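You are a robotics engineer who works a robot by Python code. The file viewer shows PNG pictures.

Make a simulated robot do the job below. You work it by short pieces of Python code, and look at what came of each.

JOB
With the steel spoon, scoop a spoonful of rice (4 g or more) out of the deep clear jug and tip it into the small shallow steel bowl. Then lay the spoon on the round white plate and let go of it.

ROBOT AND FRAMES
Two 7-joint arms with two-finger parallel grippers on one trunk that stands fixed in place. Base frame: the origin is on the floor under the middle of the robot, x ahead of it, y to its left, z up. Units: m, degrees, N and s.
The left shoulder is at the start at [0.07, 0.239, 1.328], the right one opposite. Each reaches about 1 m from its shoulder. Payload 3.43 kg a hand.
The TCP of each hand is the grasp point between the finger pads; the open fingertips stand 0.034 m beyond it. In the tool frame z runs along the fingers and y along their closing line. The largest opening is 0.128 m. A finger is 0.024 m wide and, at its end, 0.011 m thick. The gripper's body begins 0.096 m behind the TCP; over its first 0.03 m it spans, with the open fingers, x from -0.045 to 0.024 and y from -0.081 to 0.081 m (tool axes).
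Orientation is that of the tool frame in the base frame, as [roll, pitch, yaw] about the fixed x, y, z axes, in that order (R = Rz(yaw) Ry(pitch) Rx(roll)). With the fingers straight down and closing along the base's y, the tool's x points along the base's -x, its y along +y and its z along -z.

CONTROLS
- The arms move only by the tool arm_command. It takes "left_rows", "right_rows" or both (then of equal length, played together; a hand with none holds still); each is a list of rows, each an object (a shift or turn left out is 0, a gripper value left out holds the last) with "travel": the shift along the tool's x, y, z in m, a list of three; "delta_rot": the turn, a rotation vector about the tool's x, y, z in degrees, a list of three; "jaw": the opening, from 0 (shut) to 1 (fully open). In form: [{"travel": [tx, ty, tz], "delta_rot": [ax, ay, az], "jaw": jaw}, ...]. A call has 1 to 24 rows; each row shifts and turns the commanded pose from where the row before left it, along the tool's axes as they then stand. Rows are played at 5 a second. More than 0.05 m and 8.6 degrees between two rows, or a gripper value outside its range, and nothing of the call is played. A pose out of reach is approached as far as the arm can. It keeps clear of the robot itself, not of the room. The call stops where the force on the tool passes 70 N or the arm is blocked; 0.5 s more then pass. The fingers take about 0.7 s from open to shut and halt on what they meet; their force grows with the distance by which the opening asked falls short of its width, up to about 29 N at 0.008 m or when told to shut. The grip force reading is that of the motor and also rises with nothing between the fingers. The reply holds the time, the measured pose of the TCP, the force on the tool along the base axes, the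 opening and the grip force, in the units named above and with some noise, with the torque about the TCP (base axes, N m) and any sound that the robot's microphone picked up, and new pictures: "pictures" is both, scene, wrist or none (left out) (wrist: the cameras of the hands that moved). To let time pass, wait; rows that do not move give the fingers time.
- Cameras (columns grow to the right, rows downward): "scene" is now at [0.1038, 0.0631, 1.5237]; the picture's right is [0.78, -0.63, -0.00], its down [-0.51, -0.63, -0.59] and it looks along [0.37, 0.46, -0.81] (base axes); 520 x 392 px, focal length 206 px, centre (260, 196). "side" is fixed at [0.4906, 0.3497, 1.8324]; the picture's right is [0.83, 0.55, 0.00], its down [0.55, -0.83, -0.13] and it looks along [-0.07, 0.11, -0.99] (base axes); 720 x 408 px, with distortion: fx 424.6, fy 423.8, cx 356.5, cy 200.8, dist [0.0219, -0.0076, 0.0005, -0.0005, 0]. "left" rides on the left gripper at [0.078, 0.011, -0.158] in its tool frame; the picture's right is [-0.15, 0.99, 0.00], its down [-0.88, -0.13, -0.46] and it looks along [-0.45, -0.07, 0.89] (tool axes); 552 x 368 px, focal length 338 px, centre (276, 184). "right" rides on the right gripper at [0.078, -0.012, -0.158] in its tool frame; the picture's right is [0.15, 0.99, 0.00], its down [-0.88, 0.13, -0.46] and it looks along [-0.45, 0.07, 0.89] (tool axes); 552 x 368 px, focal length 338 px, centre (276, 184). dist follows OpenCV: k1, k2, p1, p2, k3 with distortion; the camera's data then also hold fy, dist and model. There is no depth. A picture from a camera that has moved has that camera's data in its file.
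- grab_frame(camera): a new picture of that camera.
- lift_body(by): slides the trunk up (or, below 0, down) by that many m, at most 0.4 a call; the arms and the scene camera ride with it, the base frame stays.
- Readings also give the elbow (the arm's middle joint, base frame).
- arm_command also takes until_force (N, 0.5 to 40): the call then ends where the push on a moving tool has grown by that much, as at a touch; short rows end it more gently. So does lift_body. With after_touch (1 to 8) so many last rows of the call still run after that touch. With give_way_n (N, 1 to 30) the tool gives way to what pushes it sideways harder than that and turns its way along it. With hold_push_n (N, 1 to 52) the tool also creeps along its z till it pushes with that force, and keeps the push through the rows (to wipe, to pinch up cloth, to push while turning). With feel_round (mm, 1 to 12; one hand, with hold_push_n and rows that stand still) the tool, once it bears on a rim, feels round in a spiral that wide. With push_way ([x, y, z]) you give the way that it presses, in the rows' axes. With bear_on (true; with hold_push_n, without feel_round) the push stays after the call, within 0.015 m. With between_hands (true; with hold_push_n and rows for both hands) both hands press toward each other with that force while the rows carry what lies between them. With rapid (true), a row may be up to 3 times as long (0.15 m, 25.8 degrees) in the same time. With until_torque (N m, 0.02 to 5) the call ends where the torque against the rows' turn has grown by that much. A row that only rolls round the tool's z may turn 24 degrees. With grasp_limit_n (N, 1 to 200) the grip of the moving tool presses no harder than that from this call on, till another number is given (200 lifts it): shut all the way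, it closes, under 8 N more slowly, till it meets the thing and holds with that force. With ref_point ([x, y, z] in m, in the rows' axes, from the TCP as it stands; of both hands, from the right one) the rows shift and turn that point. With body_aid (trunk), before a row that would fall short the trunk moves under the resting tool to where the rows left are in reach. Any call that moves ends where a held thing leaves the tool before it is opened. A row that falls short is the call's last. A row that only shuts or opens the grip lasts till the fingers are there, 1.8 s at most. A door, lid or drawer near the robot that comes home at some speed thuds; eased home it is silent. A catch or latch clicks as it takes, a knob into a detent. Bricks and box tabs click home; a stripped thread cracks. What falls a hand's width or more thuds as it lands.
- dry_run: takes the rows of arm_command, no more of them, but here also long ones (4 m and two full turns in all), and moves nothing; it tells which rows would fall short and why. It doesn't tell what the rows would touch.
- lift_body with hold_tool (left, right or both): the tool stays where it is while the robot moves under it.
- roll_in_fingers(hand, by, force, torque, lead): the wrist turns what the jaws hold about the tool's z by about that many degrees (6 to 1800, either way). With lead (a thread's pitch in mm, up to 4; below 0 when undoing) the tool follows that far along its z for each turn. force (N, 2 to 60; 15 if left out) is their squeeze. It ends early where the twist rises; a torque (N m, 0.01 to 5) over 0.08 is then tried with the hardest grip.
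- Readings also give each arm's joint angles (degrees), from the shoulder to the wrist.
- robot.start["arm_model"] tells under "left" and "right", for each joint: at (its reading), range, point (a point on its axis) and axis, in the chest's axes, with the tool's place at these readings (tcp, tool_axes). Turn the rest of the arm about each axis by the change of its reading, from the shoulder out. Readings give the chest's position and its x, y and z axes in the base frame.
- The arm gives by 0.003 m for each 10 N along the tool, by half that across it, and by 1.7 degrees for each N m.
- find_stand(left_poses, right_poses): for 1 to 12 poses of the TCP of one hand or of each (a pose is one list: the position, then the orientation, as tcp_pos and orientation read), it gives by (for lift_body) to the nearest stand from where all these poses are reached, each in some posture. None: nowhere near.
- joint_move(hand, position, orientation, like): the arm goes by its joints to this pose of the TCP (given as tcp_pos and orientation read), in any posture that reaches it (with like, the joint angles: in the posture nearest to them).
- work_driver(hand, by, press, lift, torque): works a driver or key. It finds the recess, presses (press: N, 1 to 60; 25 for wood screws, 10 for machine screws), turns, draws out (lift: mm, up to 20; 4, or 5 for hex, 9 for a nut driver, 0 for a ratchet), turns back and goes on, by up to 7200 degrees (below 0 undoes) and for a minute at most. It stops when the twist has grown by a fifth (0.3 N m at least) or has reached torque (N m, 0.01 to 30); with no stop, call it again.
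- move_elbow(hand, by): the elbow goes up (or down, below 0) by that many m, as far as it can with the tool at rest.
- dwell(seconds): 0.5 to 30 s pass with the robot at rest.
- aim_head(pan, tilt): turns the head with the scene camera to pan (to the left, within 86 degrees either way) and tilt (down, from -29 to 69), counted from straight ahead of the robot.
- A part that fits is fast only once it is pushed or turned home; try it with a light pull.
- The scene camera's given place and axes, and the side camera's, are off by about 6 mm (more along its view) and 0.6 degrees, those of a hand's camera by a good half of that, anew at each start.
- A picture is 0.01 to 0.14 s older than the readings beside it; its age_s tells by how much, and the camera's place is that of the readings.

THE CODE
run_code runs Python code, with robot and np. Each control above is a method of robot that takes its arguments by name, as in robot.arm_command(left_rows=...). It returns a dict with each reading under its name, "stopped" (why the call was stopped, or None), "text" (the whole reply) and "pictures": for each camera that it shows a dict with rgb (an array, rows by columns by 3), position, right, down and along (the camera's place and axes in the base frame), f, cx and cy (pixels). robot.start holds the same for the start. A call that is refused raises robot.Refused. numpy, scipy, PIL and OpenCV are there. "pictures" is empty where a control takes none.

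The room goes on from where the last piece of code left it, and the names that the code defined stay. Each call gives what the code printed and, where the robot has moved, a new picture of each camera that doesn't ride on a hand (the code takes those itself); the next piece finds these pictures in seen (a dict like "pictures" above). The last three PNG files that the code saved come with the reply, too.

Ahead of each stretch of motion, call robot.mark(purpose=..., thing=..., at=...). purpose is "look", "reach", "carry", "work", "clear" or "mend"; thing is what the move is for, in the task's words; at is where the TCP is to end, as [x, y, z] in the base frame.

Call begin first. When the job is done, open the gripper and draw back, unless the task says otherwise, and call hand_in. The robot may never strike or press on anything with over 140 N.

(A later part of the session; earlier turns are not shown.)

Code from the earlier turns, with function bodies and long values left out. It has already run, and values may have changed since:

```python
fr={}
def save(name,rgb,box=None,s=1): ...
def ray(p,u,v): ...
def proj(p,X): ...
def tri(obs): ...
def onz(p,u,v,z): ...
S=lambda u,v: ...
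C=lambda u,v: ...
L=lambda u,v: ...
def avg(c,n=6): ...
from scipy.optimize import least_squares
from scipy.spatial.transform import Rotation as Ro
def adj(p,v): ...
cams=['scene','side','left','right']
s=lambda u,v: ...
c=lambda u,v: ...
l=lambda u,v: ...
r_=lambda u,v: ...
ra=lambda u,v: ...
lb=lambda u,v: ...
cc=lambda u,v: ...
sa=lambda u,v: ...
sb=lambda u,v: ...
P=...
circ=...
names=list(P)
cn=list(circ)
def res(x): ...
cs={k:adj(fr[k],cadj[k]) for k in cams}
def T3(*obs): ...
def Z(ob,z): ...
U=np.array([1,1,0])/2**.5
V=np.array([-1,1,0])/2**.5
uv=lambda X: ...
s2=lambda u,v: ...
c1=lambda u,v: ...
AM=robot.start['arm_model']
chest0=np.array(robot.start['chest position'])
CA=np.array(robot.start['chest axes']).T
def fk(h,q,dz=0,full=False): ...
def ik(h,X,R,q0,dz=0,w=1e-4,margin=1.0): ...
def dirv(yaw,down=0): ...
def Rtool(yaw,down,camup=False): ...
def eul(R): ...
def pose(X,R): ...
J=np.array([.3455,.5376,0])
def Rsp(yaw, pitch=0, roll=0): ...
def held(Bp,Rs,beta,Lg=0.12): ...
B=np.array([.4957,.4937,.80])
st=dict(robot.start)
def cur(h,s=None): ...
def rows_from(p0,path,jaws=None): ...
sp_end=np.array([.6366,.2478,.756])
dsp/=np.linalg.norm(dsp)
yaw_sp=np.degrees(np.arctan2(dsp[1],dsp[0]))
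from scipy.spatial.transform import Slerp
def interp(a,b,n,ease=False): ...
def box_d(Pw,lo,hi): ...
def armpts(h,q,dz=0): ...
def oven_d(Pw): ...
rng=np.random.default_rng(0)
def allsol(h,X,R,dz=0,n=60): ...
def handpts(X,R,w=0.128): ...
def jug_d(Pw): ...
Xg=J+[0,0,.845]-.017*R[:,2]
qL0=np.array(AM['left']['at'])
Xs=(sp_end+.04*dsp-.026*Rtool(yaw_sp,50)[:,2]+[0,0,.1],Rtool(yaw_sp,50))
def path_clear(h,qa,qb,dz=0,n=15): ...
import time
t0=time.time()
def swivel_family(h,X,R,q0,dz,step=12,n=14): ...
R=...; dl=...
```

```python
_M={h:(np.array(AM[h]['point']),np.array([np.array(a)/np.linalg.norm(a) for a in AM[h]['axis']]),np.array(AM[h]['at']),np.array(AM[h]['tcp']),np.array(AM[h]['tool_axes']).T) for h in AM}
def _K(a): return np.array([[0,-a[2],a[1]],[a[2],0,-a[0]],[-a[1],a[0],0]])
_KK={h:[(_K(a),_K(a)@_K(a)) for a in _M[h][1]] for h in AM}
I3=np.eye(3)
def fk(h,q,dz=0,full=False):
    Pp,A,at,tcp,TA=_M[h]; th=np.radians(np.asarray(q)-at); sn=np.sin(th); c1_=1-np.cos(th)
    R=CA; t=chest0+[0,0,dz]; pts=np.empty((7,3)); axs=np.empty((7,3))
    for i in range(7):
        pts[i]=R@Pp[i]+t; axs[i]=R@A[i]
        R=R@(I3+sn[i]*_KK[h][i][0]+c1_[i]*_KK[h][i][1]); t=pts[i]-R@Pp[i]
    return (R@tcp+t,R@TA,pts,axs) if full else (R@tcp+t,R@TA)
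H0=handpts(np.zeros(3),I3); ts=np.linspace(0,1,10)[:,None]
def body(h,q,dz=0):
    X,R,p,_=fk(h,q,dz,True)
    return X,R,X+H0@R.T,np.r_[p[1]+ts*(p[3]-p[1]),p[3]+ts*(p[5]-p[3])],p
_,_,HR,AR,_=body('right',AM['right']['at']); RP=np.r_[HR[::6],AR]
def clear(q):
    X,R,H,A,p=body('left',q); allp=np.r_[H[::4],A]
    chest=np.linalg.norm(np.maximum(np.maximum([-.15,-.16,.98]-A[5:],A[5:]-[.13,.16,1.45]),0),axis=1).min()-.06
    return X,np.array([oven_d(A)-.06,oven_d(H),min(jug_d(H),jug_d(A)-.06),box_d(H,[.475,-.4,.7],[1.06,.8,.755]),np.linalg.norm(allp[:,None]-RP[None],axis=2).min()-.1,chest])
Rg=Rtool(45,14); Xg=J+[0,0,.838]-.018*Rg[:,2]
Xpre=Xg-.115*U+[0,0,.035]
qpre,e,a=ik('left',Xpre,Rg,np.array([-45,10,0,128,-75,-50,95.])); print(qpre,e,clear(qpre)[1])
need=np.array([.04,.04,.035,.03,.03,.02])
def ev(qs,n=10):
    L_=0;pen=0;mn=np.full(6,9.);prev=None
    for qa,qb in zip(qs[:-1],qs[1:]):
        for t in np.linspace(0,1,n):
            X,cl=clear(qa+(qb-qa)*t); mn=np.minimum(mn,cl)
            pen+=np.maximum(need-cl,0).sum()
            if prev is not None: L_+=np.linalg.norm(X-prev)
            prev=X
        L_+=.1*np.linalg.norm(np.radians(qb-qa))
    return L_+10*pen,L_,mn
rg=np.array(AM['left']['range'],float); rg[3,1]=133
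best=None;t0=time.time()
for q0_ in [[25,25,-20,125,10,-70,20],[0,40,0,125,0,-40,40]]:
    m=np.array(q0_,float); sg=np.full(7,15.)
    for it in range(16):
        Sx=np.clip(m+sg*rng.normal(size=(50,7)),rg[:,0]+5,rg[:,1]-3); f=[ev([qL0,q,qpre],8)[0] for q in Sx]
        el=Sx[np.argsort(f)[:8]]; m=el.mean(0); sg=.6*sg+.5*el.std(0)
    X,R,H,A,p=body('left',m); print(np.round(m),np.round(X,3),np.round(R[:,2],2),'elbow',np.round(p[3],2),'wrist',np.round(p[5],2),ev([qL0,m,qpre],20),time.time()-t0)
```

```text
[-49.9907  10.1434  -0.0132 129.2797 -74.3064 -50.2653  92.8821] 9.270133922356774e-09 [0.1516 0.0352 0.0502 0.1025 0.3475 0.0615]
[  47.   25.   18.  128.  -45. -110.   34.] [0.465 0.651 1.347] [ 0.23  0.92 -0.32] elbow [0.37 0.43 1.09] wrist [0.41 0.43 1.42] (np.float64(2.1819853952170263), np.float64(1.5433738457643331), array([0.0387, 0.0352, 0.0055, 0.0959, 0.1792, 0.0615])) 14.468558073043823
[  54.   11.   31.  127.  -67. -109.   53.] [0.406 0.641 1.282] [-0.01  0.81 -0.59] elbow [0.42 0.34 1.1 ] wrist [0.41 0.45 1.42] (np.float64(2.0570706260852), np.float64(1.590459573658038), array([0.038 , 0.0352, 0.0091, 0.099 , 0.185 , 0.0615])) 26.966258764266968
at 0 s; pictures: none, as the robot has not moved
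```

```python
def ikE(h,X,R,E,q0,dz=0,w=.02):
    rg_=np.array(AM[h]['range'],float)
    def f(q):
        x,r,p,_=fk(h,q,dz,True); return np.r_[(x-X),0.2*Ro.from_matrix(r@R.T).as_rotvec(),w*(p[3]-E)]
    s=least_squares(f,np.clip(q0,rg_[:,0]+3,rg_[:,1]-3),bounds=(rg_[:,0]+2,rg_[:,1]-2))
    return ik(h,X,R,s.x,dz)
t0=time.time()
# single leg from the start to a free pose with the elbow down
res_=[]
for W in [(.42,.2,1.25),(.45,.15,1.2),(.4,.1,1.15),(.35,.1,1.1),(.45,.25,1.35),(.4,.2,1.35)]:
  for yaw,dl in [(45,30),(30,40),(45,50)]:
    R=Rtool(yaw,dl); X=np.array(W)+.236*R[:,2]
    for E in [(.2,.33,.92),(.25,.42,1.0)]:
        q,e,a=ikE('left',X,R,np.array(E),np.array([20,20,-20,120,0,-70,20.]))
        if e>1e-3: continue
        c_,L_,mn=ev([qL0,q],14)
        print(W,yaw,dl,np.round(X,2),np.round(q),np.round(body('left',q)[4][3],2),round(L_,2),np.round(mn,3))
print(time.time()-t0)
```

```text
(0.42, 0.2, 1.25) 45 30 [0.56 0.34 1.13] [  25.    6.  -12.  135.  -40. -113.   25.] [0.28 0.28 0.95] 0.63 [-0.024  0.112  0.039  0.214  0.017  0.055]
(0.42, 0.2, 1.25) 45 30 [0.56 0.34 1.13] [  25.    6.  -12.  135.  -40. -113.   25.] [0.28 0.28 0.95] 0.63 [-0.024  0.112  0.039  0.214  0.017  0.055]
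(0.42, 0.2, 1.25) 30 40 [0.58 0.29 1.1 ] [  24.   -1.   -7.  135.  -29. -113.   15.] [0.27 0.23 0.95] 0.64 [-0.03   0.112  0.039  0.21  -0.004  0.029]
(0.42, 0.2, 1.25) 30 40 [0.58 0.29 1.1 ] [  24.   -1.   -7.  135.  -29. -113.   15.] [0.27 0.23 0.95] 0.64 [-0.03   0.112  0.039  0.21  -0.004  0.029]
(0.42, 0.2, 1.25) 45 50 [0.53 0.31 1.07] [  23.  -17.    4.  135.  -48. -113.    5.] [0.26 0.12 0.96] 0.68 [-0.03   0.112  0.042  0.221  0.019 -0.012]
(0.42, 0.2, 1.25) 45 50 [0.53 0.31 1.07] [  23.  -17.    4.  135.  -48. -113.    5.] [0.26 0.12 0.96] 0.68 [-0.03   0.112  0.042  0.221  0.019 -0.012]
(0.45, 0.15, 1.2) 45 30 [0.59 0.29 1.08] [  24.    9.  -24.  126.  -40. -112.   41.] [0.27 0.29 0.95] 0.68 [-0.028  0.112  0.038  0.173 -0.039  0.062]
(0.45, 0.15, 1.2) 45 30 [0.59 0.29 1.08] [  25.   10.  -25.  126.  -39. -113.   43.] [0.27 0.3  0.95] 0.67 [-0.027  0.112  0.039  0.173 -0.039  0.066]
(0.45, 0.15, 1.2) 30 40 [0.61 0.24 1.05] [  24.    9.  -24.  126.  -23. -112.   39.] [0.27 0.29 0.95] 0.68 [-0.028  0.112  0.038  0.163 -0.06   0.062]
(0.45, 0.15, 1.2) 30 40 [0.61 0.24 1.05] [  26.   12.  -27.  126.  -20. -113.   43.] [0.28 0.31 0.96] 0.68 [-0.025  0.112  0.04   0.162 -0.06   0.072]
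(0.45, 0.15, 1.2) 45 50 [0.56 0.26 1.02] [  19.  -10.   -9.  126.  -42. -113.   26.] [0.24 0.16 0.94] 0.7 [-0.035  0.112  0.042  0.166 -0.039 -0.011]
(0.45, 0.15, 1.2) 45 50 [0.56 0.26 1.02] [  19.  -10.   -9.  126.  -42. -113.   26.] [0.24 0.16 0.94] 0.7 [-0.035  0.112  0.042  0.166 -0.039 -0.011]
(0.4, 0.1, 1.15) 45 30 [0.54 0.24 1.03] [  17.    8.  -33.  128.  -47. -113.   48.] [0.22 0.28 0.93] 0.74 [-0.044  0.112  0.047  0.123 -0.038  0.044]
(0.4, 0.1, 1.15) 45 30 [0.54 0.24 1.03] [  17.    8.  -33.  128.  -47. -113.   48.] [0.22 0.28 0.93] 0.74 [-0.044  0.112  0.047  0.123 -0.038  0.044]
(0.4, 0.1, 1.15) 30 40 [0.56 0.19 1.  ] [  19.   11.  -37.  128.  -28. -113.   50.] [0.23 0.3  0.93] 0.74 [-0.04   0.112  0.041  0.112 -0.043  0.058]
(0.4, 0.1, 1.15) 30 40 [0.56 0.19 1.  ] [  19.   11.  -37.  128.  -28. -113.   50.] [0.23 0.3  0.93] 0.74 [-0.04   0.112  0.041  0.112 -0.043  0.058]
(0.4, 0.1, 1.15) 45 50 [0.51 0.21 0.97] [   9.   -7.  -20.  128.  -43. -113.   38.] [0.17 0.17 0.91] 0.76 [-0.056  0.112  0.056  0.104 -0.014 -0.026]
(0.4, 0.1, 1.15) 45 50 [0.51 0.21 0.97] [   9.   -7.  -20.  128.  -43. -113.   38.] [0.17 0.17 0.91] 0.76 [-0.056  0.112  0.056  0.104 -0.014 -0.026]
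(0.35, 0.1, 1.1) 45 30 [0.49 0.24 0.98] [  10.   13.  -40.  131.  -48. -113.   58.] [0.17 0.32 0.92] 0.75 [-0.048  0.112  0.064  0.089  0.02   0.062]
(0.35, 0.1, 1.1) 45 30 [0.49 0.24 0.98] [  10.   13.  -40.  131.  -48. -113.   58.] [0.17 0.32 0.92] 0.75 [-0.048  0.112  0.064  0.089  0.02   0.062]
(0.35, 0.1, 1.1) 30 40 [0.51 0.19 0.95] [  13.   16.  -44.  131.  -29. -111.   60.] [0.19 0.34 0.93] 0.75 [-0.05   0.112  0.052  0.076  0.007  0.075]
(0.35, 0.1, 1.1) 30 40 [0.51 0.19 0.95] [  15.   19.  -47.  131.  -27. -113.   64.] [0.2  0.35 0.93] 0.75 [-0.049  0.112  0.048  0.077  0.007  0.084]
(0.35, 0.1, 1.1) 45 50 [0.46 0.21 0.92] [   2.    2.  -28.  131.  -39. -113.   52.] [0.11 0.24 0.9 ] 0.76 [-0.06   0.112  0.051  0.063  0.029  0.009]
(0.35, 0.1, 1.1) 45 50 [0.46 0.21 0.92] [   2.    2.  -28.  131.  -39. -113.   52.] [0.11 0.24 0.9 ] 0.76 [-0.06   0.112  0.051  0.063  0.029  0.009]
(0.45, 0.25, 1.35) 45 30 [0.59 0.39 1.23] [  40.   -0.    2.  132.  -42. -113.    5.] [0.37 0.24 1.02] 0.66 [0.001 0.112 0.067 0.268 0.075 0.073]
(0.45, 0.25, 1.35) 45 30 [0.59 0.39 1.23] [  40.   -0.    2.  132.  -42. -113.    5.] [0.37 0.24 1.02] 0.66 [0.001 0.112 0.067 0.268 0.075 0.073]
(0.45, 0.25, 1.35) 30 40 [0.61 0.34 1.2 ] [  42.  -14.   13.  132.  -38. -113.  -13.] [0.37 0.14 1.04] 0.69 [-0.002  0.112  0.062  0.275  0.052  0.051]
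(0.45, 0.25, 1.35) 30 40 [0.61 0.34 1.2 ] [  42.  -14.   13.  132.  -38. -113.  -13.] [0.37 0.14 1.04] 0.69 [-0.002  0.112  0.062  0.275  0.052  0.051]
(0.45, 0.25, 1.35) 45 50 [0.56 0.36 1.17] [  44.  -21.   19.  132.  -56. -113.  -15.] [0.37 0.09 1.06] 0.74 [-0.001  0.112  0.062  0.279  0.058  0.048]
(0.45, 0.25, 1.35) 45 50 [0.56 0.36 1.17] [  44.  -21.   19.  132.  -56. -113.  -15.] [0.37 0.09 1.06] 0.74 [-0.001  0.112  0.062  0.279  0.058  0.048]
(0.4, 0.2, 1.35) 45 30 [0.54 0.34 1.23] [  38.  -11.   -1.  140.  -54. -113.   -4.] [0.36 0.16 1.02] 0.74 [-0.004  0.112  0.053  0.256  0.055  0.045]
(0.4, 0.2, 1.35) 45 30 [0.54 0.34 1.23] [  38.  -11.   -1.  140.  -54. -113.   -4.] [0.36 0.16 1.02] 0.74 [-0.004  0.112  0.053  0.256  0.055  0.045]
(0.4, 0.2, 1.35) 30 40 [0.56 0.29 1.2 ] [  39.  -22.    7.  140.  -48. -114.  -18.] [0.34 0.08 1.04] 0.76 [-0.01   0.112  0.049  0.258  0.033  0.032]
(0.4, 0.2, 1.35) 30 40 [0.56 0.29 1.2 ] [  39.  -22.    7.  140.  -48. -114.  -18.] [0.34 0.08 1.04] 0.76 [-0.01   0.112  0.049  0.258  0.033  0.032]
5.023808002471924
at 0 s; pictures: none, as the robot has not moved
```

```python
def clear2(q,dz=0):
    X,R,H,A,p=body('left',q,dz)
    ch=np.linalg.norm(np.maximum(np.maximum(np.array([-.15,-.16,.98+dz])-A[5:],A[5:]-np.array([.13,.16,1.45+dz])),0),axis=1).min()-.06
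    return X,np.array([oven_d(A[:13])-.06,oven_d(A[13:])-.05,oven_d(H),jug_d(H),box_d(H,[.475,-.4,.7],[1.06,.8,.755]),ch])
need2=np.array([.05,.05,.045,.04,.04,.02])
def opt(vias,qend,dz=0,n=9,endfree=True):
    def f(x):
        qs=[qL0]+list(x.reshape(-1,7)); r=[];prev=None
        for qa,qb in zip(qs[:-1],qs[1:]):
            for t in np.linspace(0,1,n)[1:]:
                X,cl=clear2(qa+(qb-qa)*t,dz); r+=list(np.maximum(need2-cl,0))
            r+=list(.004*np.radians(qb-qa))
        X,R=fk('left',qs[-1],dz); d=uv(X-Xpre)
        r+=list(np.array([.15,.08,.08])*d)+list(.02*Ro.from_matrix(R@Rg.T).as_rotvec())
        return np.array(r)
    x0=np.r_[np.ravel(vias),qend]; k=len(x0)//7
    s=least_squares(f,np.clip(x0,np.tile(rg[:,0]+6,k),np.tile(rg[:,1]-1.5,k)),bounds=(np.tile(rg[:,0]+5,k),np.tile(rg[:,1]-1,k)),diff_step=1e-2,max_nfev=30,x_scale=10.)
    qs=[qL0]+list(s.x.reshape(-1,7))
    for qa,qb in zip(qs[:-1],qs[1:]):
        mn=np.min([clear2(qa+(qb-qa)*t,dz)[1] for t in np.linspace(0,1,25)],0)
        X,R,H,A,p=body('left',qb,dz); print(np.round(qb),'tcp',np.round(X,3),np.round(R[:,2],2),'E',np.round(p[3],2),'W',np.round(p[5],2),np.round(mn,3))
    return qs
t0=time.time()
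qsA=opt([[-45,65,10,131,0,-60,70]],qpre); print(time.time()-t0)
qsB=opt([],qpre); print(time.time()-t0)
qsC=opt([],qpre,dz=.12); print(time.time()-t0)
qsD=opt([[35,45,-25,118,40,-100,30]],qpre); print(time.time()-t0)
```

```text
[-31.  82.  -1. 132.  15. -70.  65.] tcp [0.442 0.558 0.964] [ 0.56  0.4  -0.72] E [0.06 0.66 1.26] W [0.31 0.46 1.14] [0.149 0.11  0.063 0.056 0.151 0.255]
[-55.   3.  -7. 131. -72. -55. 107.] tcp [0.187 0.377 0.841] [ 0.58  0.69 -0.44] E [-0.26  0.26  1.06] W [0.05 0.21 0.95] [ 0.032 -0.003  0.033  0.     0.032  0.003]
3.9888978004455566
[ -61.   19.  -17.  132. -128.  -69.   99.] tcp [0.189 0.342 1.032] [0.81 0.48 0.33] E [-0.27  0.37  1.1 ] W [-0.    0.23  0.95] [-0.018 -0.026  0.039  0.     0.047  0.013]
4.882706880569458
[-49.  16.  -0. 128. -73. -44.  89.] tcp [0.285 0.44  1.002] [ 0.8   0.56 -0.22] E [-0.22  0.36  1.15] W [0.1  0.31 1.05] [0.078 0.064 0.045 0.035 0.176 0.086]
6.306697845458984
[  51.   34.  -56.  109.   12. -108.   54.] tcp [0.693 0.285 1.043] [ 0.6   0.43 -0.68] E [0.37 0.45 1.11] W [0.55 0.18 1.2 ] [0.049 0.122 0.112 0.112 0.169 0.166]
[-53.   9. -13. 126. -89. -64. 102.] tcp [0.201 0.389 0.867] [ 0.63  0.75 -0.21] E [-0.25  0.3   1.04] W [0.05 0.21 0.92] [0.05  0.146 0.044 0.026 0.037 0.019]
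11.751130819320679
at 0 s; pictures: none, as the robot has not moved
```

```python
def track(h,q,path,dz=0):
    rg_=np.array(AM[h]['range'],float); q=np.array(q,float); out=[]
    for X,R in path:
        for it in range(30):
            x,r,p,ax=fk(h,q,dz,True); e=np.r_[X-x,Ro.from_matrix(R@r.T).as_rotvec()]
            if np.linalg.norm(e)<1e-5: break
            Jm=np.r_[np.cross(ax,x-p).T,ax.T]
            mg=np.minimum(q-rg_[:,0],rg_[:,1]-q); Wi=np.diag(np.clip(mg/15,.01,1))
            dq=Wi@Jm.T@np.linalg.solve(Jm@Wi@Jm.T+1e-6*np.eye(6),e*min(1,.05/np.linalg.norm(e)))
            q=np.clip(q+np.degrees(dq),rg_[:,0],rg_[:,1])
        out.append((q.copy(),np.linalg.norm(e)))
    return out
FL=np.diag([-1.,-1,1])
qR0=np.array(AM['right']['at'])
for flip in [False,True]:
    F=FL if flip else I3; beta=48
    key=[]
    R=Rtool(yaw_sp,beta); X=sp_end+.035*dsp-.026*R[:,2]+[0,0,.007]
    key.append(('pre',X+[0,0,.08],R@F,0)); key.append(('grasp',X,R@F,0))
    for nm,Bp,ypr,dz in [('prescoop',[.47,.22,1.0],(75,10,0),.12),('deep',[.52,.42,.9],(75,22,0),.12),('out',[.47,.22,1.0],(75,0,0),.12),('overbowl',B+[0,0,.02],(68,0,0),0),('dump',B,(50,25,80),0)]:
        X,R=held(np.array(Bp),Rsp(*ypr),beta,.125); key.append((nm,X,R@F,dz))
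    q=qR0; p0=fk('right',q); full=[]; pp=cur('right'); dz0=0
    for nm,X,R,dz in key:
        Xs_=X-[0,0,dz]; pth=interp(p0,(Xs_,R),12); o=track('right',q,pth); q=o[-1][0]; p0=(Xs_,R)
        print(flip,nm,np.round(q),round(max(e for _,e in o),4),'E',np.round(uv(fk('right',q,0,True)[2][3]),2))
        full+=interp(pp,p0,3); pp=p0
    print(robot.dry_run(right_rows=rows_from(cur('right'),full))['text'])
```

```text
False pre [  57.   -6.  -88.   68. -152.   50. -133.] 0.0 E [ 0.19 -0.41  1.1 ]
False grasp [  52.  -10.  -91.   55. -155.   40. -134.] 0.0 E [ 0.18 -0.38  1.07]
False prescoop [  66.   21.  -99.  121. -134.   58. -148.] 0.0 E [ 0.06 -0.57  1.16]
False deep [  65.  -14. -101.   72. -118.   59. -163.] 0.0 E [ 0.23 -0.38  1.15]
False out [  60.   27.  -99.  120. -146.   47. -149.] 0.0 E [ 0.   -0.57  1.12]
False overbowl [  51.  -12.  -97.   79. -152.   49. -144.] 0.0 E [ 0.19 -0.36  1.06]
False dump [  36.  -11.  -70.   63.  -93.   42. -142.] 0.0 E [ 0.14 -0.32  1.  ]
every row is in reach
True pre [  42.  -10.  -63.   68. -164.   58.   24.] 0.0 E [ 0.16 -0.35  1.03]
True grasp [  41.  -12.  -68.   55. -164.   44.   27.] 0.0 E [ 0.16 -0.33  1.02]
True prescoop [  30.   14.  -57.  121. -141.   89.   -1.] 0.0 E [-0.01 -0.43  0.97]
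True deep [  40.  -17.  -66.   72. -148.   82.   -4.] 0.0 E [ 0.18 -0.3   1.03]
True out [  24.   19.  -56.  120. -141.   73.   -7.] 0.0 E [-0.07 -0.43  0.96]
True overbowl [  27.  -15.  -67.   79. -163.   60.    3.] 0.0 E [ 0.12 -0.25  0.97]
True dump [  20.  -23.  -37.   63. -123.   65.   29.] 0.0 E [ 0.12 -0.2   0.97]
every row is in reach
at 0 s; pictures: scene, side
```

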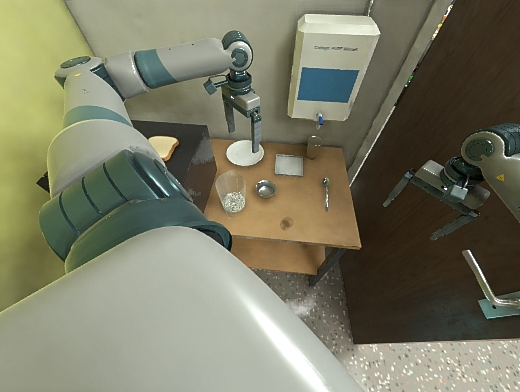

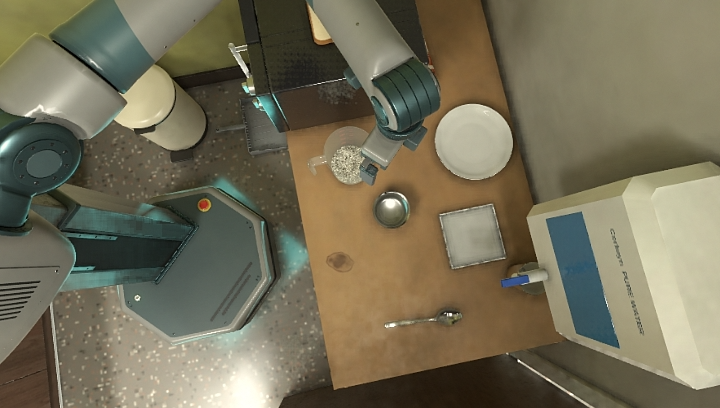

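```python
def door_d(Pw): return box_d(Pw,[.18,-.63,0],[1.12,-.588,2.1])
beta=48; Rsg=Rtool(yaw_sp,beta)
Xsg=sp_end+.035*dsp-.026*Rsg[:,2]+[0,0,.007]
Xsp=Xsg-.04*Rsg[:,2]+[0,0,.035]
def blend(a,b,n,fpos=None,frot=None):
    sl=Slerp([0,1],Ro.from_matrix([a[1],b[1]])); out=[]; e=lambda t:t*t*(3-2*t)
    for t in np.arange(1,n+1)/n:
        tp=fpos(t) if fpos else e(t); tr=frot(t) if frot else e(t)
        out.append((a[0]+(b[0]-a[0])*tp,sl(tr).as_matrix()))
    return out
e_=lambda t:np.clip(t,0,1)**2*(3-2*np.clip(t,0,1))
pth=blend(cur('right'),(Xsp,Rsg),18,fpos=lambda t:np.array([e_(t/.85),e_(t/.85),e_(t)]),frot=lambda t:e_((t-.08)/.92))
off=fk('right',qR0)[0]-cur('right')[0]
print('start',door_d(body('right',qR0)[3]))
for (q,e),(X,R) in zip(track('right',qR0,[(X+off,R) for X,R in pth]),pth):
    _,_,H,A,p=body('right',q); print(np.round(q),np.round(X,3),round(door_d(A),3),round(door_d(H),3),round(box_d(np.r_[A,H],[.23,-.59,.99],[.38,-.525,1.03]),3))
rows=rows_from(cur('right'),pth); print(max(np.linalg.norm(r['travel']) for r in rows),max(np.linalg.norm(r['delta_rot']) for r in rows))
print(robot.dry_run(right_rows=rows)['text'])
```

```text
start 0.06605883851828866
[  71.    8.  -70.   83. -111.  104. -111.] [0.631 0.026 1.034] 0.067 0.073 0.049
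[  71.    7.  -70.   82. -112.  104. -111.] [0.631 0.034 1.029] 0.069 0.078 0.056
[  70.    6.  -70.   82. -113.  103. -112.] [0.631 0.046 1.021] 0.073 0.087 0.067
[  70.    5.  -71.   81. -115.  101. -113.] [0.63  0.061 1.012] 0.079 0.098 0.081
[  69.    4.  -73.   81. -117.   98. -114.] [0.63  0.078 1.   ] 0.086 0.111 0.097
[  68.    3.  -74.   81. -120.   95. -115.] [0.63  0.098 0.987] 0.094 0.126 0.112
[  67.    1.  -76.   81. -124.   91. -117.] [0.63  0.119 0.972] 0.103 0.142 0.128
[  66.    0.  -78.   80. -127.   87. -118.] [0.63  0.14  0.957] 0.113 0.158 0.144
[  65.   -1.  -80.   80. -131.   83. -120.] [0.63  0.161 0.941] 0.123 0.174 0.141
[  63.   -2.  -81.   79. -135.   78. -121.] [0.63  0.181 0.926] 0.132 0.189 0.137
[  62.   -3.  -83.   78. -138.   74. -123.] [0.63 0.2  0.91] 0.141 0.203 0.134
[  61.   -4.  -85.   77. -142.   69. -124.] [0.63  0.216 0.896] 0.149 0.215 0.133
[  59.   -4.  -87.   76. -145.   64. -126.] [0.63  0.228 0.883] 0.155 0.224 0.132
[  58.   -4.  -88.   75. -149.   60. -127.] [0.63  0.237 0.871] 0.159 0.229 0.131
[  57.   -4.  -89.   75. -151.   57. -127.] [0.63  0.241 0.861] 0.161 0.231 0.13
[  57.   -3.  -90.   74. -153.   54. -128.] [0.63  0.242 0.854] 0.16 0.231 0.128
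[  56.   -3.  -91.   74. -155.   52. -128.] [0.63  0.242 0.849] 0.159 0.23 0.128
[  56.   -3.  -91.   74. -155.   52. -128.] [0.63  0.242 0.847] 0.159 0.23 0.128
0.026245135204861384 5.2777080051531255
every row is in reach
at 0 s; pictures: scene, side
```

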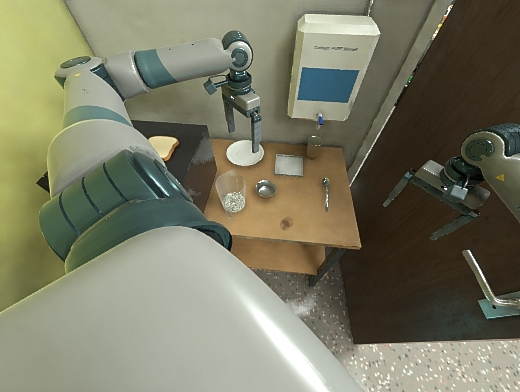

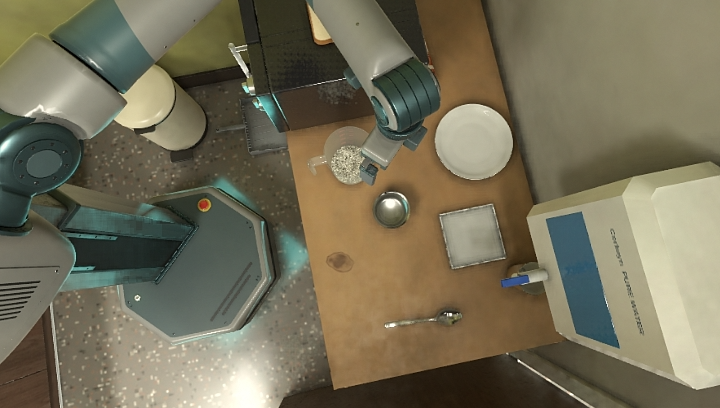

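```python
def show(r):
    global st
    st={**st,**{k:v for k,v in r.items() if k!='pictures'}}
    print(r['text'])
robot.mark(purpose='reach',thing='steel spoon',at=[float(a) for a in Xsg])
jw=[1-.65*e_((i+1)/16) for i in range(18)]
r=robot.arm_command(right_rows=rows_from(cur('right'),pth,jw)); show(r)
R1=avg('right',4); save('a.png',R1['rgb'],s=2.5)
```

```text
time_s: 4.9
left_tcp_pos: [0.4316, 0.5517, 1.0844]
left_orientation: [-179.9, -0.3, 179.9]
left_ft_force: [-0.6, 0.5, 0.2]
left_ft_torque: [0.0, 0.02, 0.02]
left_gripper_width: 0.128
left_grasp_force: 0.0
left_joint angles: [14.5, 84.4, -10.2, 114.8, 86.8, -96.2, 25.9]
left_elbow: [0.1138, 0.666, 1.289]
right_tcp_pos: [0.6297, 0.2411, 0.8473]
right_orientation: [179.8, 41.7, -138.8]
right_ft_force: [-0.3, -0.9, -0.6]
right_ft_torque: [-0.03, 0.0, 0.02]
right_gripper_width: 0.045
right_grasp_force: 0.1
right_joint angles: [58.3, -2.7, -94.4, 74.7, -154.1, 50.5, -124.8]
right_elbow: [0.4355, -0.1865, 1.1023]
right joints allow a turn about the tool's z of: [320.0, -110.0]
trunk travel left (down, up): [-0.808, 0.132]
chest position: [0.0039, 0.0035, 1.3262]
chest axes: [[1.0, 0.0, -0.0032], [0.0, 1.0, -0.0026], [0.0032, 0.0026, 1.0]]
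head pan, tilt: [51.0, 53.7]
at 5 s; pictures: scene, side, a.png
```

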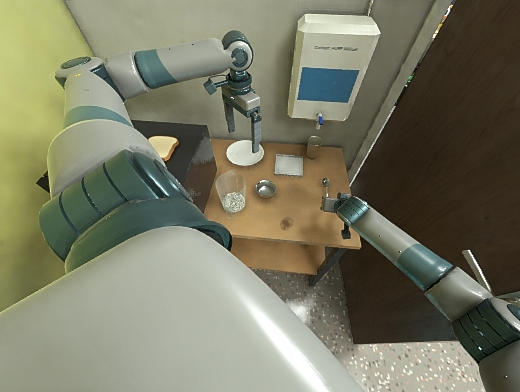

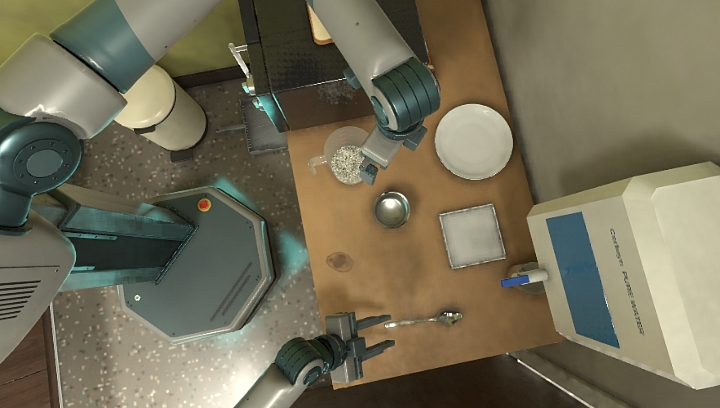

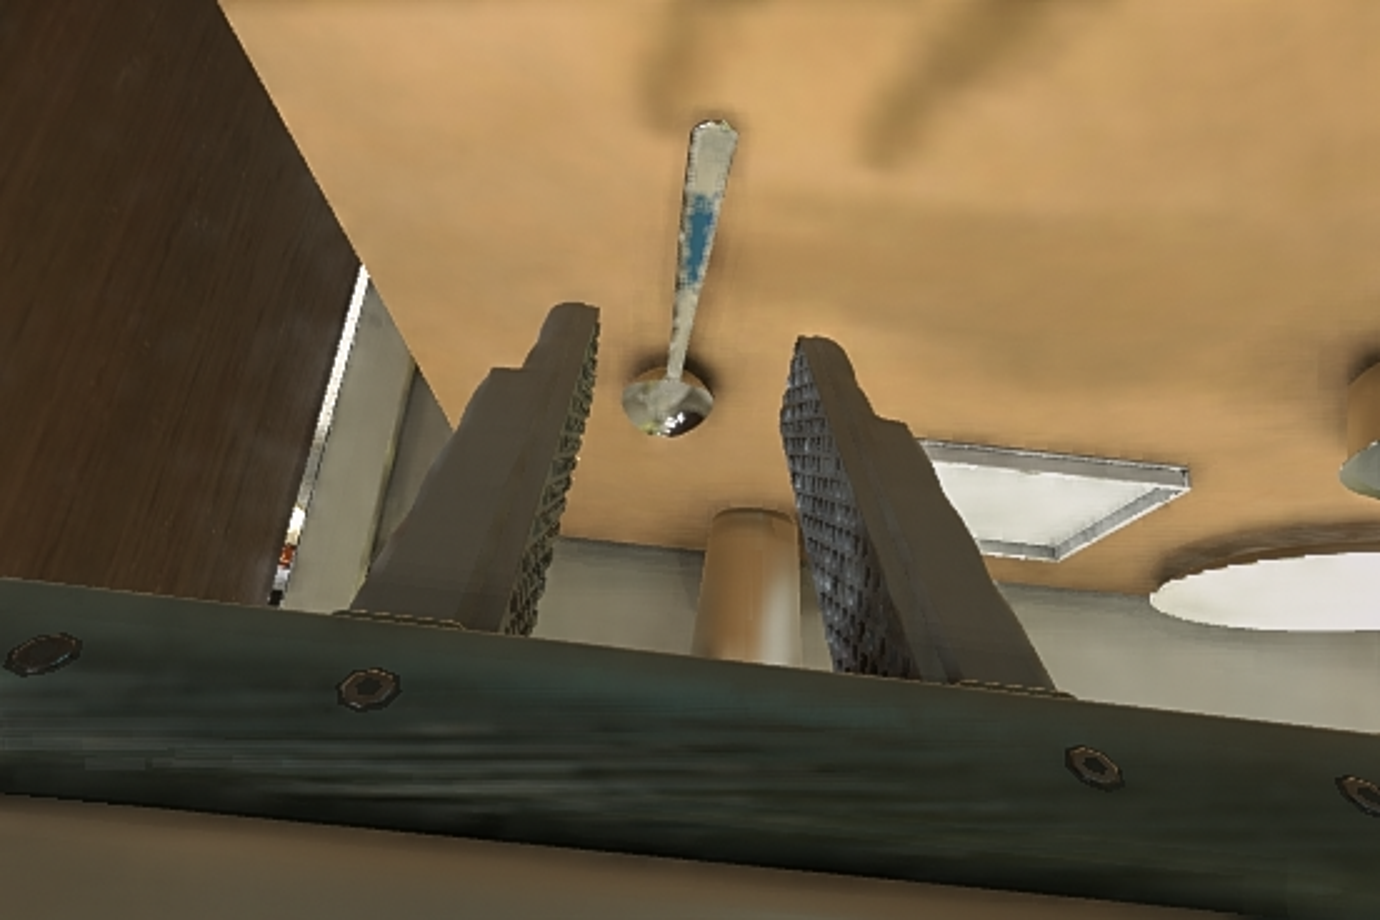

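```python
save('a.png',R1['rgb'],box=(225,35,335,185),s=8)
S1=avg('side',4); save('b.png',S1['rgb'],box=(310,290,480,395),s=8)
print({k:v for k,v in R1.items() if k!='rgb'})
X,R=cur('right')
for y in [-.0225,.0225]:
    for x in [.012,-.012]:
        Pp=X+R@[x,y,.034]; print(x,y,(proj(R1,Pp)[0]-[225,35])*8,(proj(cs['side'],Pp)[0]-[310,290])*8)
```

```text
{'position': array([0.5156, 0.1236, 0.9136]), 'right': array([-0.7348,  0.6715, -0.0958]), 'down': array([0.1811, 0.3304, 0.9263]), 'along': array([ 0.6537,  0.6633, -0.3643]), 'f': 337.9, 'cx': 276.0, 'cy': 184.0, 'age_s': 0.041}
0.012 -0.0225 [150.6995 774.0177] [633.4953 397.4684]
-0.012 -0.0225 [ 118.9067 1066.3366] [700.0566 399.5292]
0.012 0.0225 [747.2248 858.5166] [610.6358 238.5444]
-0.012 0.0225 [ 685.6658 1142.5346] [676.393  238.0463]
at 5 s; pictures: a.png, b.png
```

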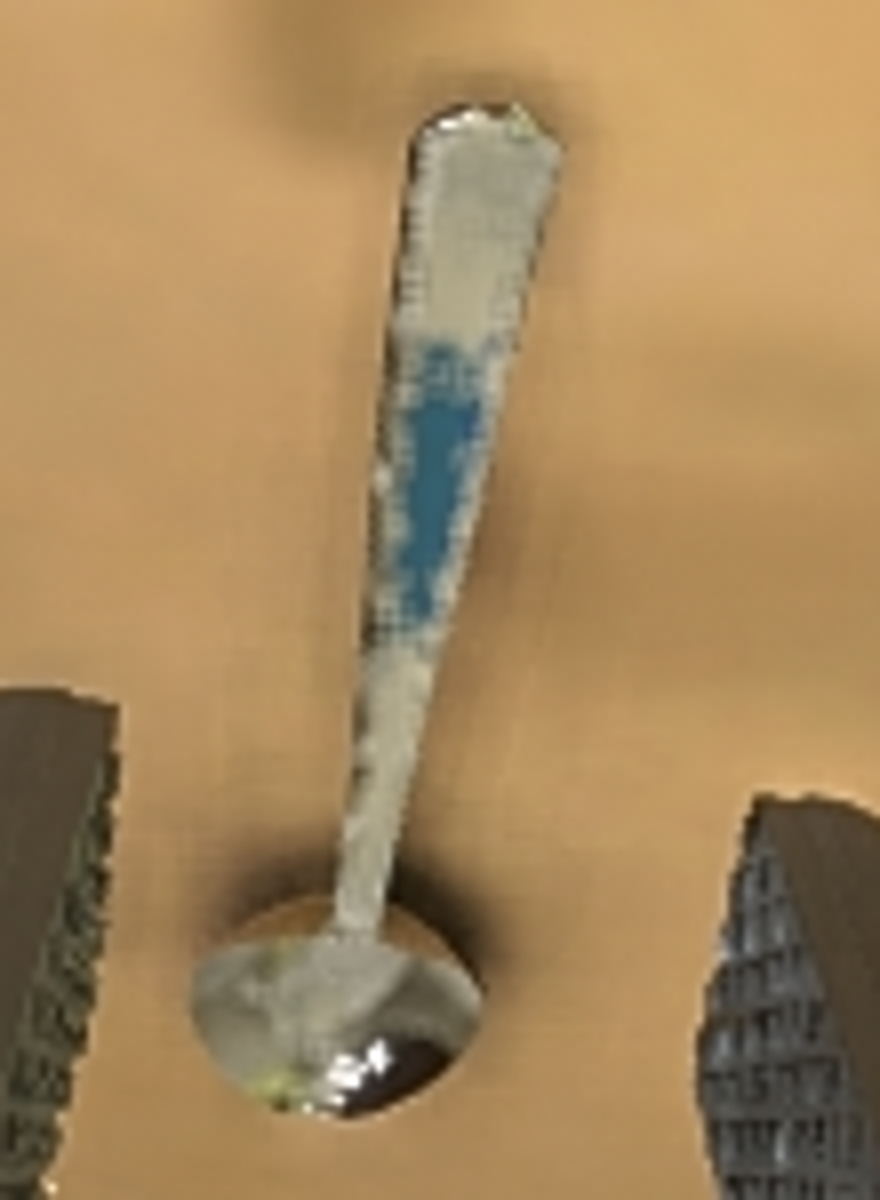

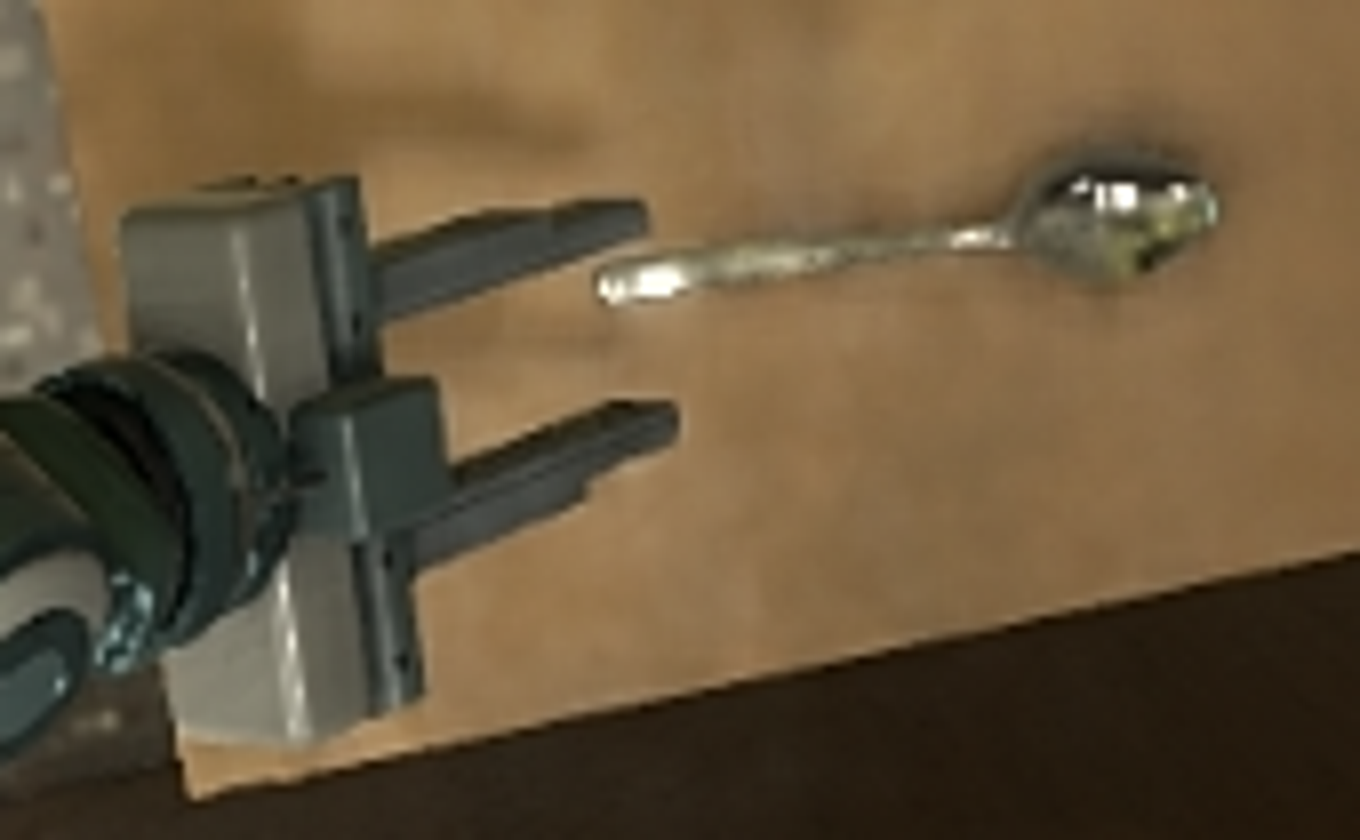

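```python
TP={'left':cur('left',robot.start),'right':cur('right',robot.start),'right1':cur('right')}
FR={**fr,'right1':R1}
def adjh(p,v,R): return adj(p,np.r_[R@v[:3],R@v[3:6]])
r1=lambda u,v:('right1',225+u/8,35+v/8)
r1f=lambda u,v:('right1',u/2.5,v/2.5)
s1=lambda u,v:('side',310+u/8,290+v/8)
P['spoontip']=[sb(1046,245),c(874,461),l(427,562),ra(590,1028),r1(330,1119)]
P['spoonneck']=[sb(745,293),c(880,520),l(366,530),ra(502,778),r1(357,938)]
P['spoonend']=[sb(112,372),c(878,668),ra(213,163),r1(487,110)]
P['trayNL']=[s(678,578),c(569,445),l(591,366),r1f(1192,487)]
P['trayFL']=[s(891,536),c(577,324),l(719,454),r1f(1058,561)]
fing=[('right',-1,1,.128,r_(333,225)),('right',-1,-1,.128,r_(333,305)),('right',1,1,.128,r_(779,289)),('right',1,-1,.128,r_(755,364)),
('left',-1,1,.128,l(333,304)),('left',-1,-1,.128,l(355,369)),('left',1,1,.128,l(767,241)),('left',1,-1,.128,l(768,316)),
('right1',-1,1,.045,r1(120,705)),('right1',1,1,.045,r1(755,795)),('right1',1,-1,.045,r1(698,1075))]
def camset(x):
    d={'scene':adj(FR['scene'],x[0:6]),'side':adj(FR['side'],x[6:12]),'left':adjh(FR['left'],x[12:18],TP['left'][1])}
    for k in ['right','right1']: d[k]=adjh(FR[k],x[18:24],TP[k][1])
    return d
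def res2(x,split=False):
    cs_=camset(x); R=[]
    for i in range(4):
        sg=(0.005,0.008) if i<2 else (0.003,0.005)
        R+=list(x[6*i:6*i+3]/sg[0])+list(x[6*i+3:6*i+6]/sg[1])
    R2=[]
    for j,k in enumerate(names):
        for a,u,v in P[k]: R2+=list((proj(cs_[a],x[24+3*j:27+3*j])[0]-[u,v])/0.8)
    o=24+3*len(names)
    for j,k in enumerate(cn):
        cx,cy,cz,rr=x[o+4*j:o+4*j+4]
        for a,u,v in circ[k]:
            X=onz(cs_[a],u,v,cz); d=np.linalg.norm(X-cs_[a]['position'])
            R2.append((np.hypot(X[0]-cx,X[1]-cy)-rr)/d*cs_[a]['f']/0.7)
    zz=lambda k:x[24+3*names.index(k)+2]
    R2.append((zz('tablecorner')-zz('stain'))/0.0005)
    for k in ['trayNR','trayFL','trayFR']: R2.append((zz(k)-zz('trayNL'))/0.0005)
    hw,tz,gp,x0_=x[-4:]; R3=[(hw-.012)/.002,(tz-.034)/.001,gp/.002,x0_/.001]
    for k,sy,sx,w,(a,u,v) in fing:
        X,Rt=TP[k]; R3+=list((proj(cs_[a],X+Rt@[x0_+sx*hw,sy*(w/2+gp),tz])[0]-[u,v])/1.2)
    return (R,R2,R3) if split else np.r_[R,R2,R3]
sol=least_squares(res2,np.r_[np.zeros(24),x[24:24+3*len(names)+16],.012,.034,0,0],loss='soft_l1'); x2=sol.x
for i,k in enumerate(cams): print(k,x2[6*i:6*i+3],np.degrees(x2[6*i+3:6*i+6]))
for j,k in enumerate(names): print(k,x2[24+3*j:27+3*j])
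o=24+3*len(names)
for j,k in enumerate(cn): print(k,x2[o+4*j:o+4*j+4])
print(x2[-4:])
for a in res2(x2,True): print(np.round(a,1))
cs=camset(x2)
X,R=cur('right')
for y in [-.029,.029]: print((proj(cs['side'],X+R@[-.012,y,.034])[0]-[310,290])*8)
```

```text
Traceback (most recent call last):
  File "code21", line 41, in <module>
    sol=least_squares(res2,np.r_[np.zeros(24),x[24:24+3*len(names)+16],.012,.034,0,0],loss='soft_l1'); x2=sol.x
                                              ~^^^^^^^^^^^^^^^^^^^^^^^
TypeError: 'float' object is not subscriptable
at 5 s; pictures: none, as the robot has not moved
```

```python
xs=sol.x.copy()
sol2=least_squares(res2,np.r_[np.zeros(24),xs[24:24+3*len(names)+16],.012,.034,0,0],loss='soft_l1'); x2=sol2.x
for i,k in enumerate(cams): print(k,x2[6*i:6*i+3],np.degrees(x2[6*i+3:6*i+6]))
for j,k in enumerate(names): print(k,x2[24+3*j:27+3*j])
o=24+3*len(names)
for j,k in enumerate(cn): print(k,x2[o+4*j:o+4*j+4])
print(x2[-4:])
for a in res2(x2,True): print(np.round(a,1))
cs=camset(x2)
X,R=cur('right')
for y in [-.029,.029]: print((proj(cs['side'],X+R@[-.012,y,.034])[0]-[310,290])*8)
```

```text
scene [0.0032 0.0001 0.001 ] [-0.0898 -0.2442 -0.2639]
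side [-0.0006  0.0009  0.0002] [0.2741 0.0764 0.0154]
left [-0.0004  0.0025  0.0011] [-0.0302 -0.2001  0.2545]
right [-0.004   0.0015  0.0021] [ 0.1485 -0.1119 -0.0901]
tablecorner [0.6215 0.0568 0.7487]
stain [0.462  0.3175 0.7488]
trayNL [0.6074 0.557  0.7575]
trayNR [0.7079 0.4588 0.7575]
trayFL [0.7069 0.6559 0.7576]
trayFR [0.8056 0.5565 0.7575]
spoontip [0.7848 0.3783 0.7618]
spoonneck [0.7363 0.3348 0.7652]
spoonend [0.6411 0.2487 0.753 ]
spout [0.3976 0.5926 0.8958]
ovencorner [0.397  0.755  0.7668]
bowl [0.4995 0.4968 0.7867 0.0466]
jugrim [0.3487 0.5409 0.8994 0.0586]
rice [0.3482 0.5408 0.7723 0.0491]
plate [0.5809 0.7658 0.7669 0.101 ]
[ 0.0121  0.0334  0.0014 -0.0002]
[ 0.6  0.   0.2 -0.2 -0.5 -0.6 -0.1  0.2  0.   0.6  0.2  0.  -0.1  0.8
  0.4 -0.1 -0.7  0.9 -1.3  0.5  0.7  0.5 -0.4 -0.3]
[ 0.1  0.  -0.1  0.1 -0.5 -0.6  0.2  0.5  0.1  0.6 -0.5 -0.   0.1 -0.2
 -0.5  0.3 -0.2 -0.8  0.2  2.   0.5 -0.3  0.3  0.2 -0.2 -1.1 -0.3 -0.4
  0.1 -0.1  0.2  0.4  0.   0.5  0.3 -0.4  0.1  0.3 -1.1  0.1  0.4 -0.9
  0.4  0.3 -0.3  0.   1.3 -0.2 -1.1 -0.4 -0.7 -0.7 -0.1  0.2  0.5  0.
 -0.7 -0.  -0.1  0.5 -0.1  0.4  0.8 -0.2 -1.3  0.3  0.8  0.2  0.9 -0.2
  0.  -0.1  0.4 -0.   0.  -0.1 -0.2 -0.4  0.1 -0.5 -0.1  0.1 -0.   0.1
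  0.3 -0.2  0.7  0.7  0.5 -0.1 -0.2  0.  -0.1  0.2  0.  -0.3  0.1  0.3
 -0.8  0.8 -0.6 -0.3  0.2  0.  -0.7  0.5 -0.4 -0.6  0.9  0.1 -0.  -0.8
 -0.3  0.4  0.6  0.2 -0.2 -0.1 -0.3  0.3  0.4  0.2  0.5  0.  -0.3 -0.1
  0.1 -0.  -0.   0.1  0. ]
[ 0.  -0.6  0.7 -0.2 -0.2 -1.  -0.2 -1.6 -0.7 -0.6 -0.4 -1.8  0.3 -0.4
  0.5  1.4 -0.1 -0.4 -0.3 -0.2 -0.1  1.9  1.1  2.3  0.3  3.7]
[688.4626 422.2192]
[657.9768 214.3099]
at 5 s; pictures: none, as the robot has not moved
```

```python
PT={k:x2[24+3*j:27+3*j] for j,k in enumerate(names)}
sp_end=PT['spoonend']; sp_tip=PT['spoontip']; dsp=sp_tip-sp_end; dsp[2]=0; Lsp=np.linalg.norm(dsp); dsp/=Lsp
yaw_sp=np.degrees(np.arctan2(dsp[1],dsp[0])); nsp=np.array([-dsp[1],dsp[0],0]); print(yaw_sp,Lsp)
def onplane(ob,p0,n):
    o,d=ray(cs[ob[0]],ob[1],ob[2]); return o+d*((p0-o)@n)/(d@n)
# handle centre line in the oblique start picture of the right hand
for a,b in [((188,200),(258,185)),((222,290),(292,262)),((258,352),(328,325)),((308,452),(368,420)),((368,545),(412,520)),((432,655),(463,640)),((468,728),(498,715)),((485,778),(518,765))]:
    m=(np.array(a)+b)/2; X=onplane(ra(*m),sp_end,nsp)
    A_=Z(ra(*a),X[2]);B_=Z(ra(*b),X[2])
    print('s %.3f h %.4f w %.4f'%((X-sp_end)@dsp,X[2]-.749,abs((A_-B_)@nsp)))
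for ob in [r1(191,1000),r1(487,1020),ra(428,890),ra(658,880),sb(880,372),sb(880,160)]:
    X=Z(ob,.763); print('bowl edge s %.3f n %.4f'%((X-sp_end)@dsp,(X-sp_end)@nsp))
for a,b,z in [((408,150),(563,160),.754),((390,330),(520,350),.757),((370,520),(475,535),.762),((355,700),(425,710),.766),((336,900),(386,905),.766)]:
    A_=Z(r1(*a),z);B_=Z(r1(*b),z); print('s %.3f n %.4f %.4f'%(((A_+B_)/2-sp_end)@dsp,(A_-sp_end)@nsp,(B_-sp_end)@nsp))
```

```text
42.051511648337666 0.19350247882512986
s 0.005 h 0.0070 w 0.0104
s 0.022 h 0.0057 w 0.0114
s 0.033 h 0.0101 w 0.0113
s 0.053 h 0.0113 w 0.0104
s 0.072 h 0.0163 w 0.0078
s 0.095 h 0.0201 w 0.0054
s 0.111 h 0.0219 w 0.0051
s 0.124 h 0.0203 w 0.0057
bowl edge s 0.157 n -0.0201
bowl edge s 0.151 n 0.0191
bowl edge s 0.146 n -0.0172
bowl edge s 0.167 n 0.0184
bowl edge s 0.154 n -0.0210
bowl edge s 0.162 n 0.0203
s 0.004 n -0.0063 0.0064
s 0.024 n -0.0058 0.0059
s 0.045 n -0.0053 0.0048
s 0.071 n -0.0043 0.0030
s 0.116 n -0.0031 0.0029
at 5 s; pictures: none, as the robot has not moved
```

```python
zt=.749
Rsg=Rtool(yaw_sp,48); corner=np.r_[(sp_end+.037*dsp)[:2],zt]
Xsg=corner-Rsg@[.012,0,.034]
robot.mark(purpose='reach',thing='steel spoon',at=[float(a) for a in Xsg])
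pth=blend(cur('right'),(Xsg+[0,0,.006],Rsg),8,fpos=lambda t:np.array([e_(t/.85),e_(t/.85),e_(t)]))
r=robot.arm_command(right_rows=rows_from(cur('right'),pth,[.35-.12*e_((i+1)/8) for i in range(8)])); show(r)
R2=avg('right',3); save('a.png',R2['rgb'],box=(176,60,376,260),s=5)
X,R=cur('right'); print(X+R@[.012,0,.034],corner)
```

```text
time_s: 7.3
left_tcp_pos: [0.4316, 0.5518, 1.0844]
left_orientation: [-179.9, -0.3, 179.9]
left_ft_force: [0.3, -0.2, 0.1]
left_ft_torque: [0.02, -0.01, 0.01]
left_gripper_width: 0.128
left_grasp_force: 0.0
left_joint angles: [14.5, 84.4, -10.2, 114.9, 86.8, -96.2, 25.9]
left_elbow: [0.1138, 0.666, 1.289]
right_tcp_pos: [0.6598, 0.2639, 0.7878]
right_orientation: [-179.7, 42.3, -137.5]
right_ft_force: [0.4, -0.9, -0.5]
right_ft_torque: [-0.03, -0.02, 0.03]
right_gripper_width: 0.03
right_grasp_force: 0.2
right_joint angles: [55.5, -9.9, -96.8, 54.7, -151.8, 37.4, -130.3]
right_elbow: [0.4135, -0.1358, 1.0876]
right joints allow a turn about the tool's z of: [330.0, -90.0]
trunk travel left (down, up): [-0.808, 0.132]
chest position: [0.0042, 0.0037, 1.3277]
chest axes: [[1.0, 0.0, -0.0032], [0.0, 1.0, -0.0028], [0.0032, 0.0028, 1.0]]
head pan, tilt: [51.0, 53.7]
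[0.6702 0.2732 0.7546] [0.6686 0.2734 0.749 ]
at 7 s; pictures: scene, side, a.png
```

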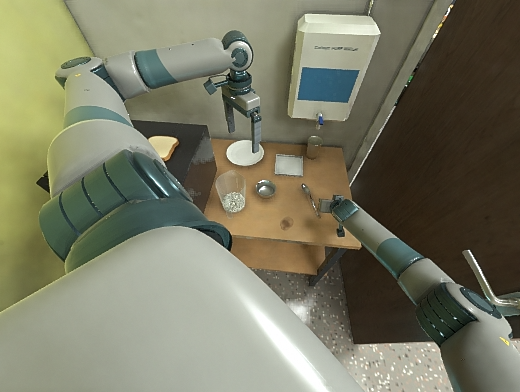

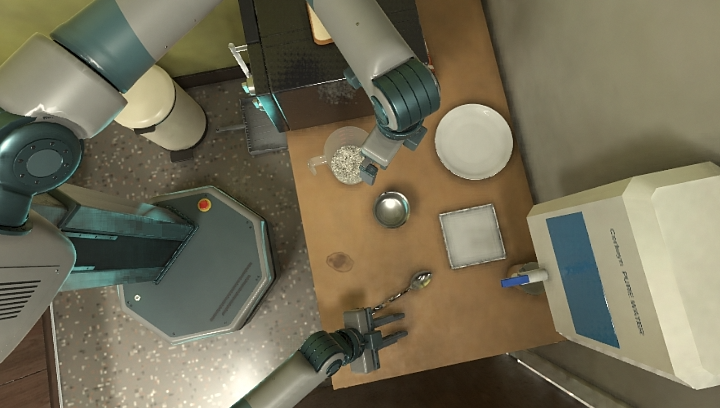

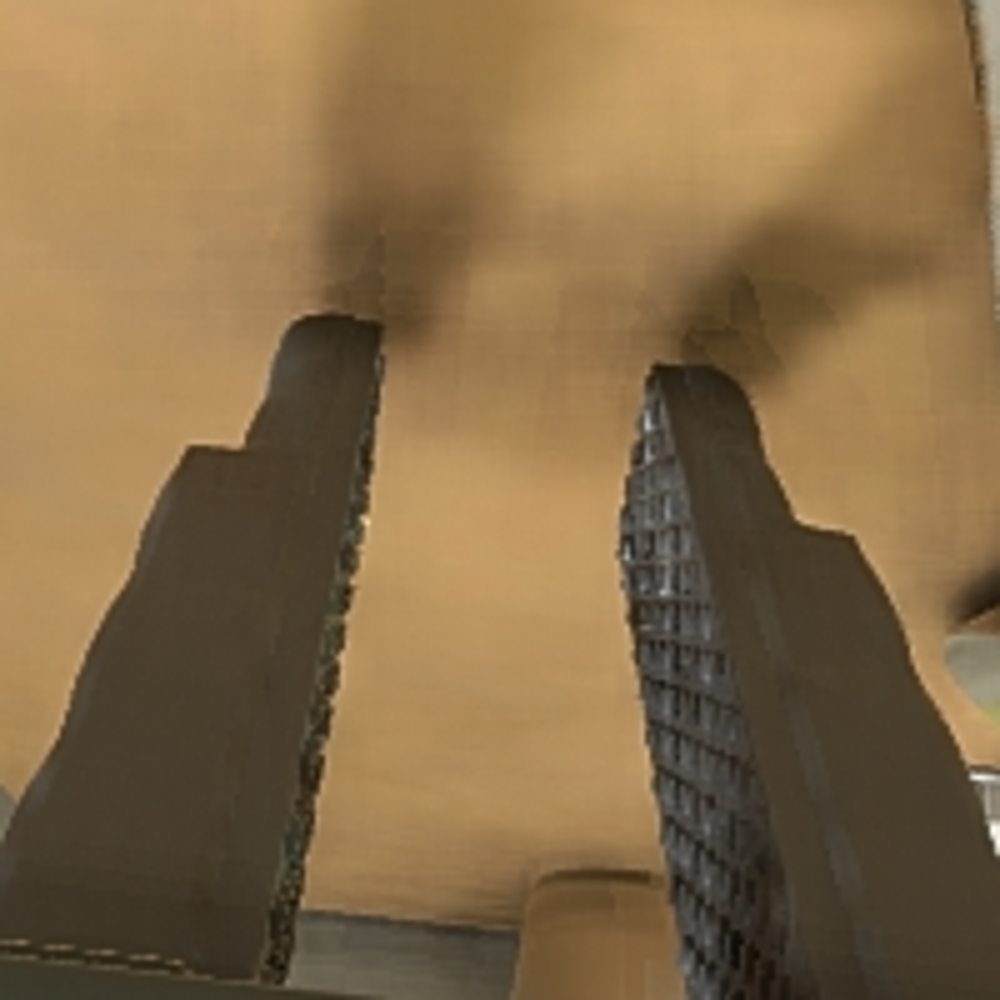

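```python
S2=avg('side',4); C2=avg('scene',4); L2=avg('left',4)
save('a.png',S2['rgb'],box=(310,250,480,395),s=7)
save('b.png',R2['rgb'],s=2.5)
save('c.png',L2['rgb'],box=(60,130,300,320),s=5)
```

```text
at 7 s; pictures: a.png, b.png, c.png
```

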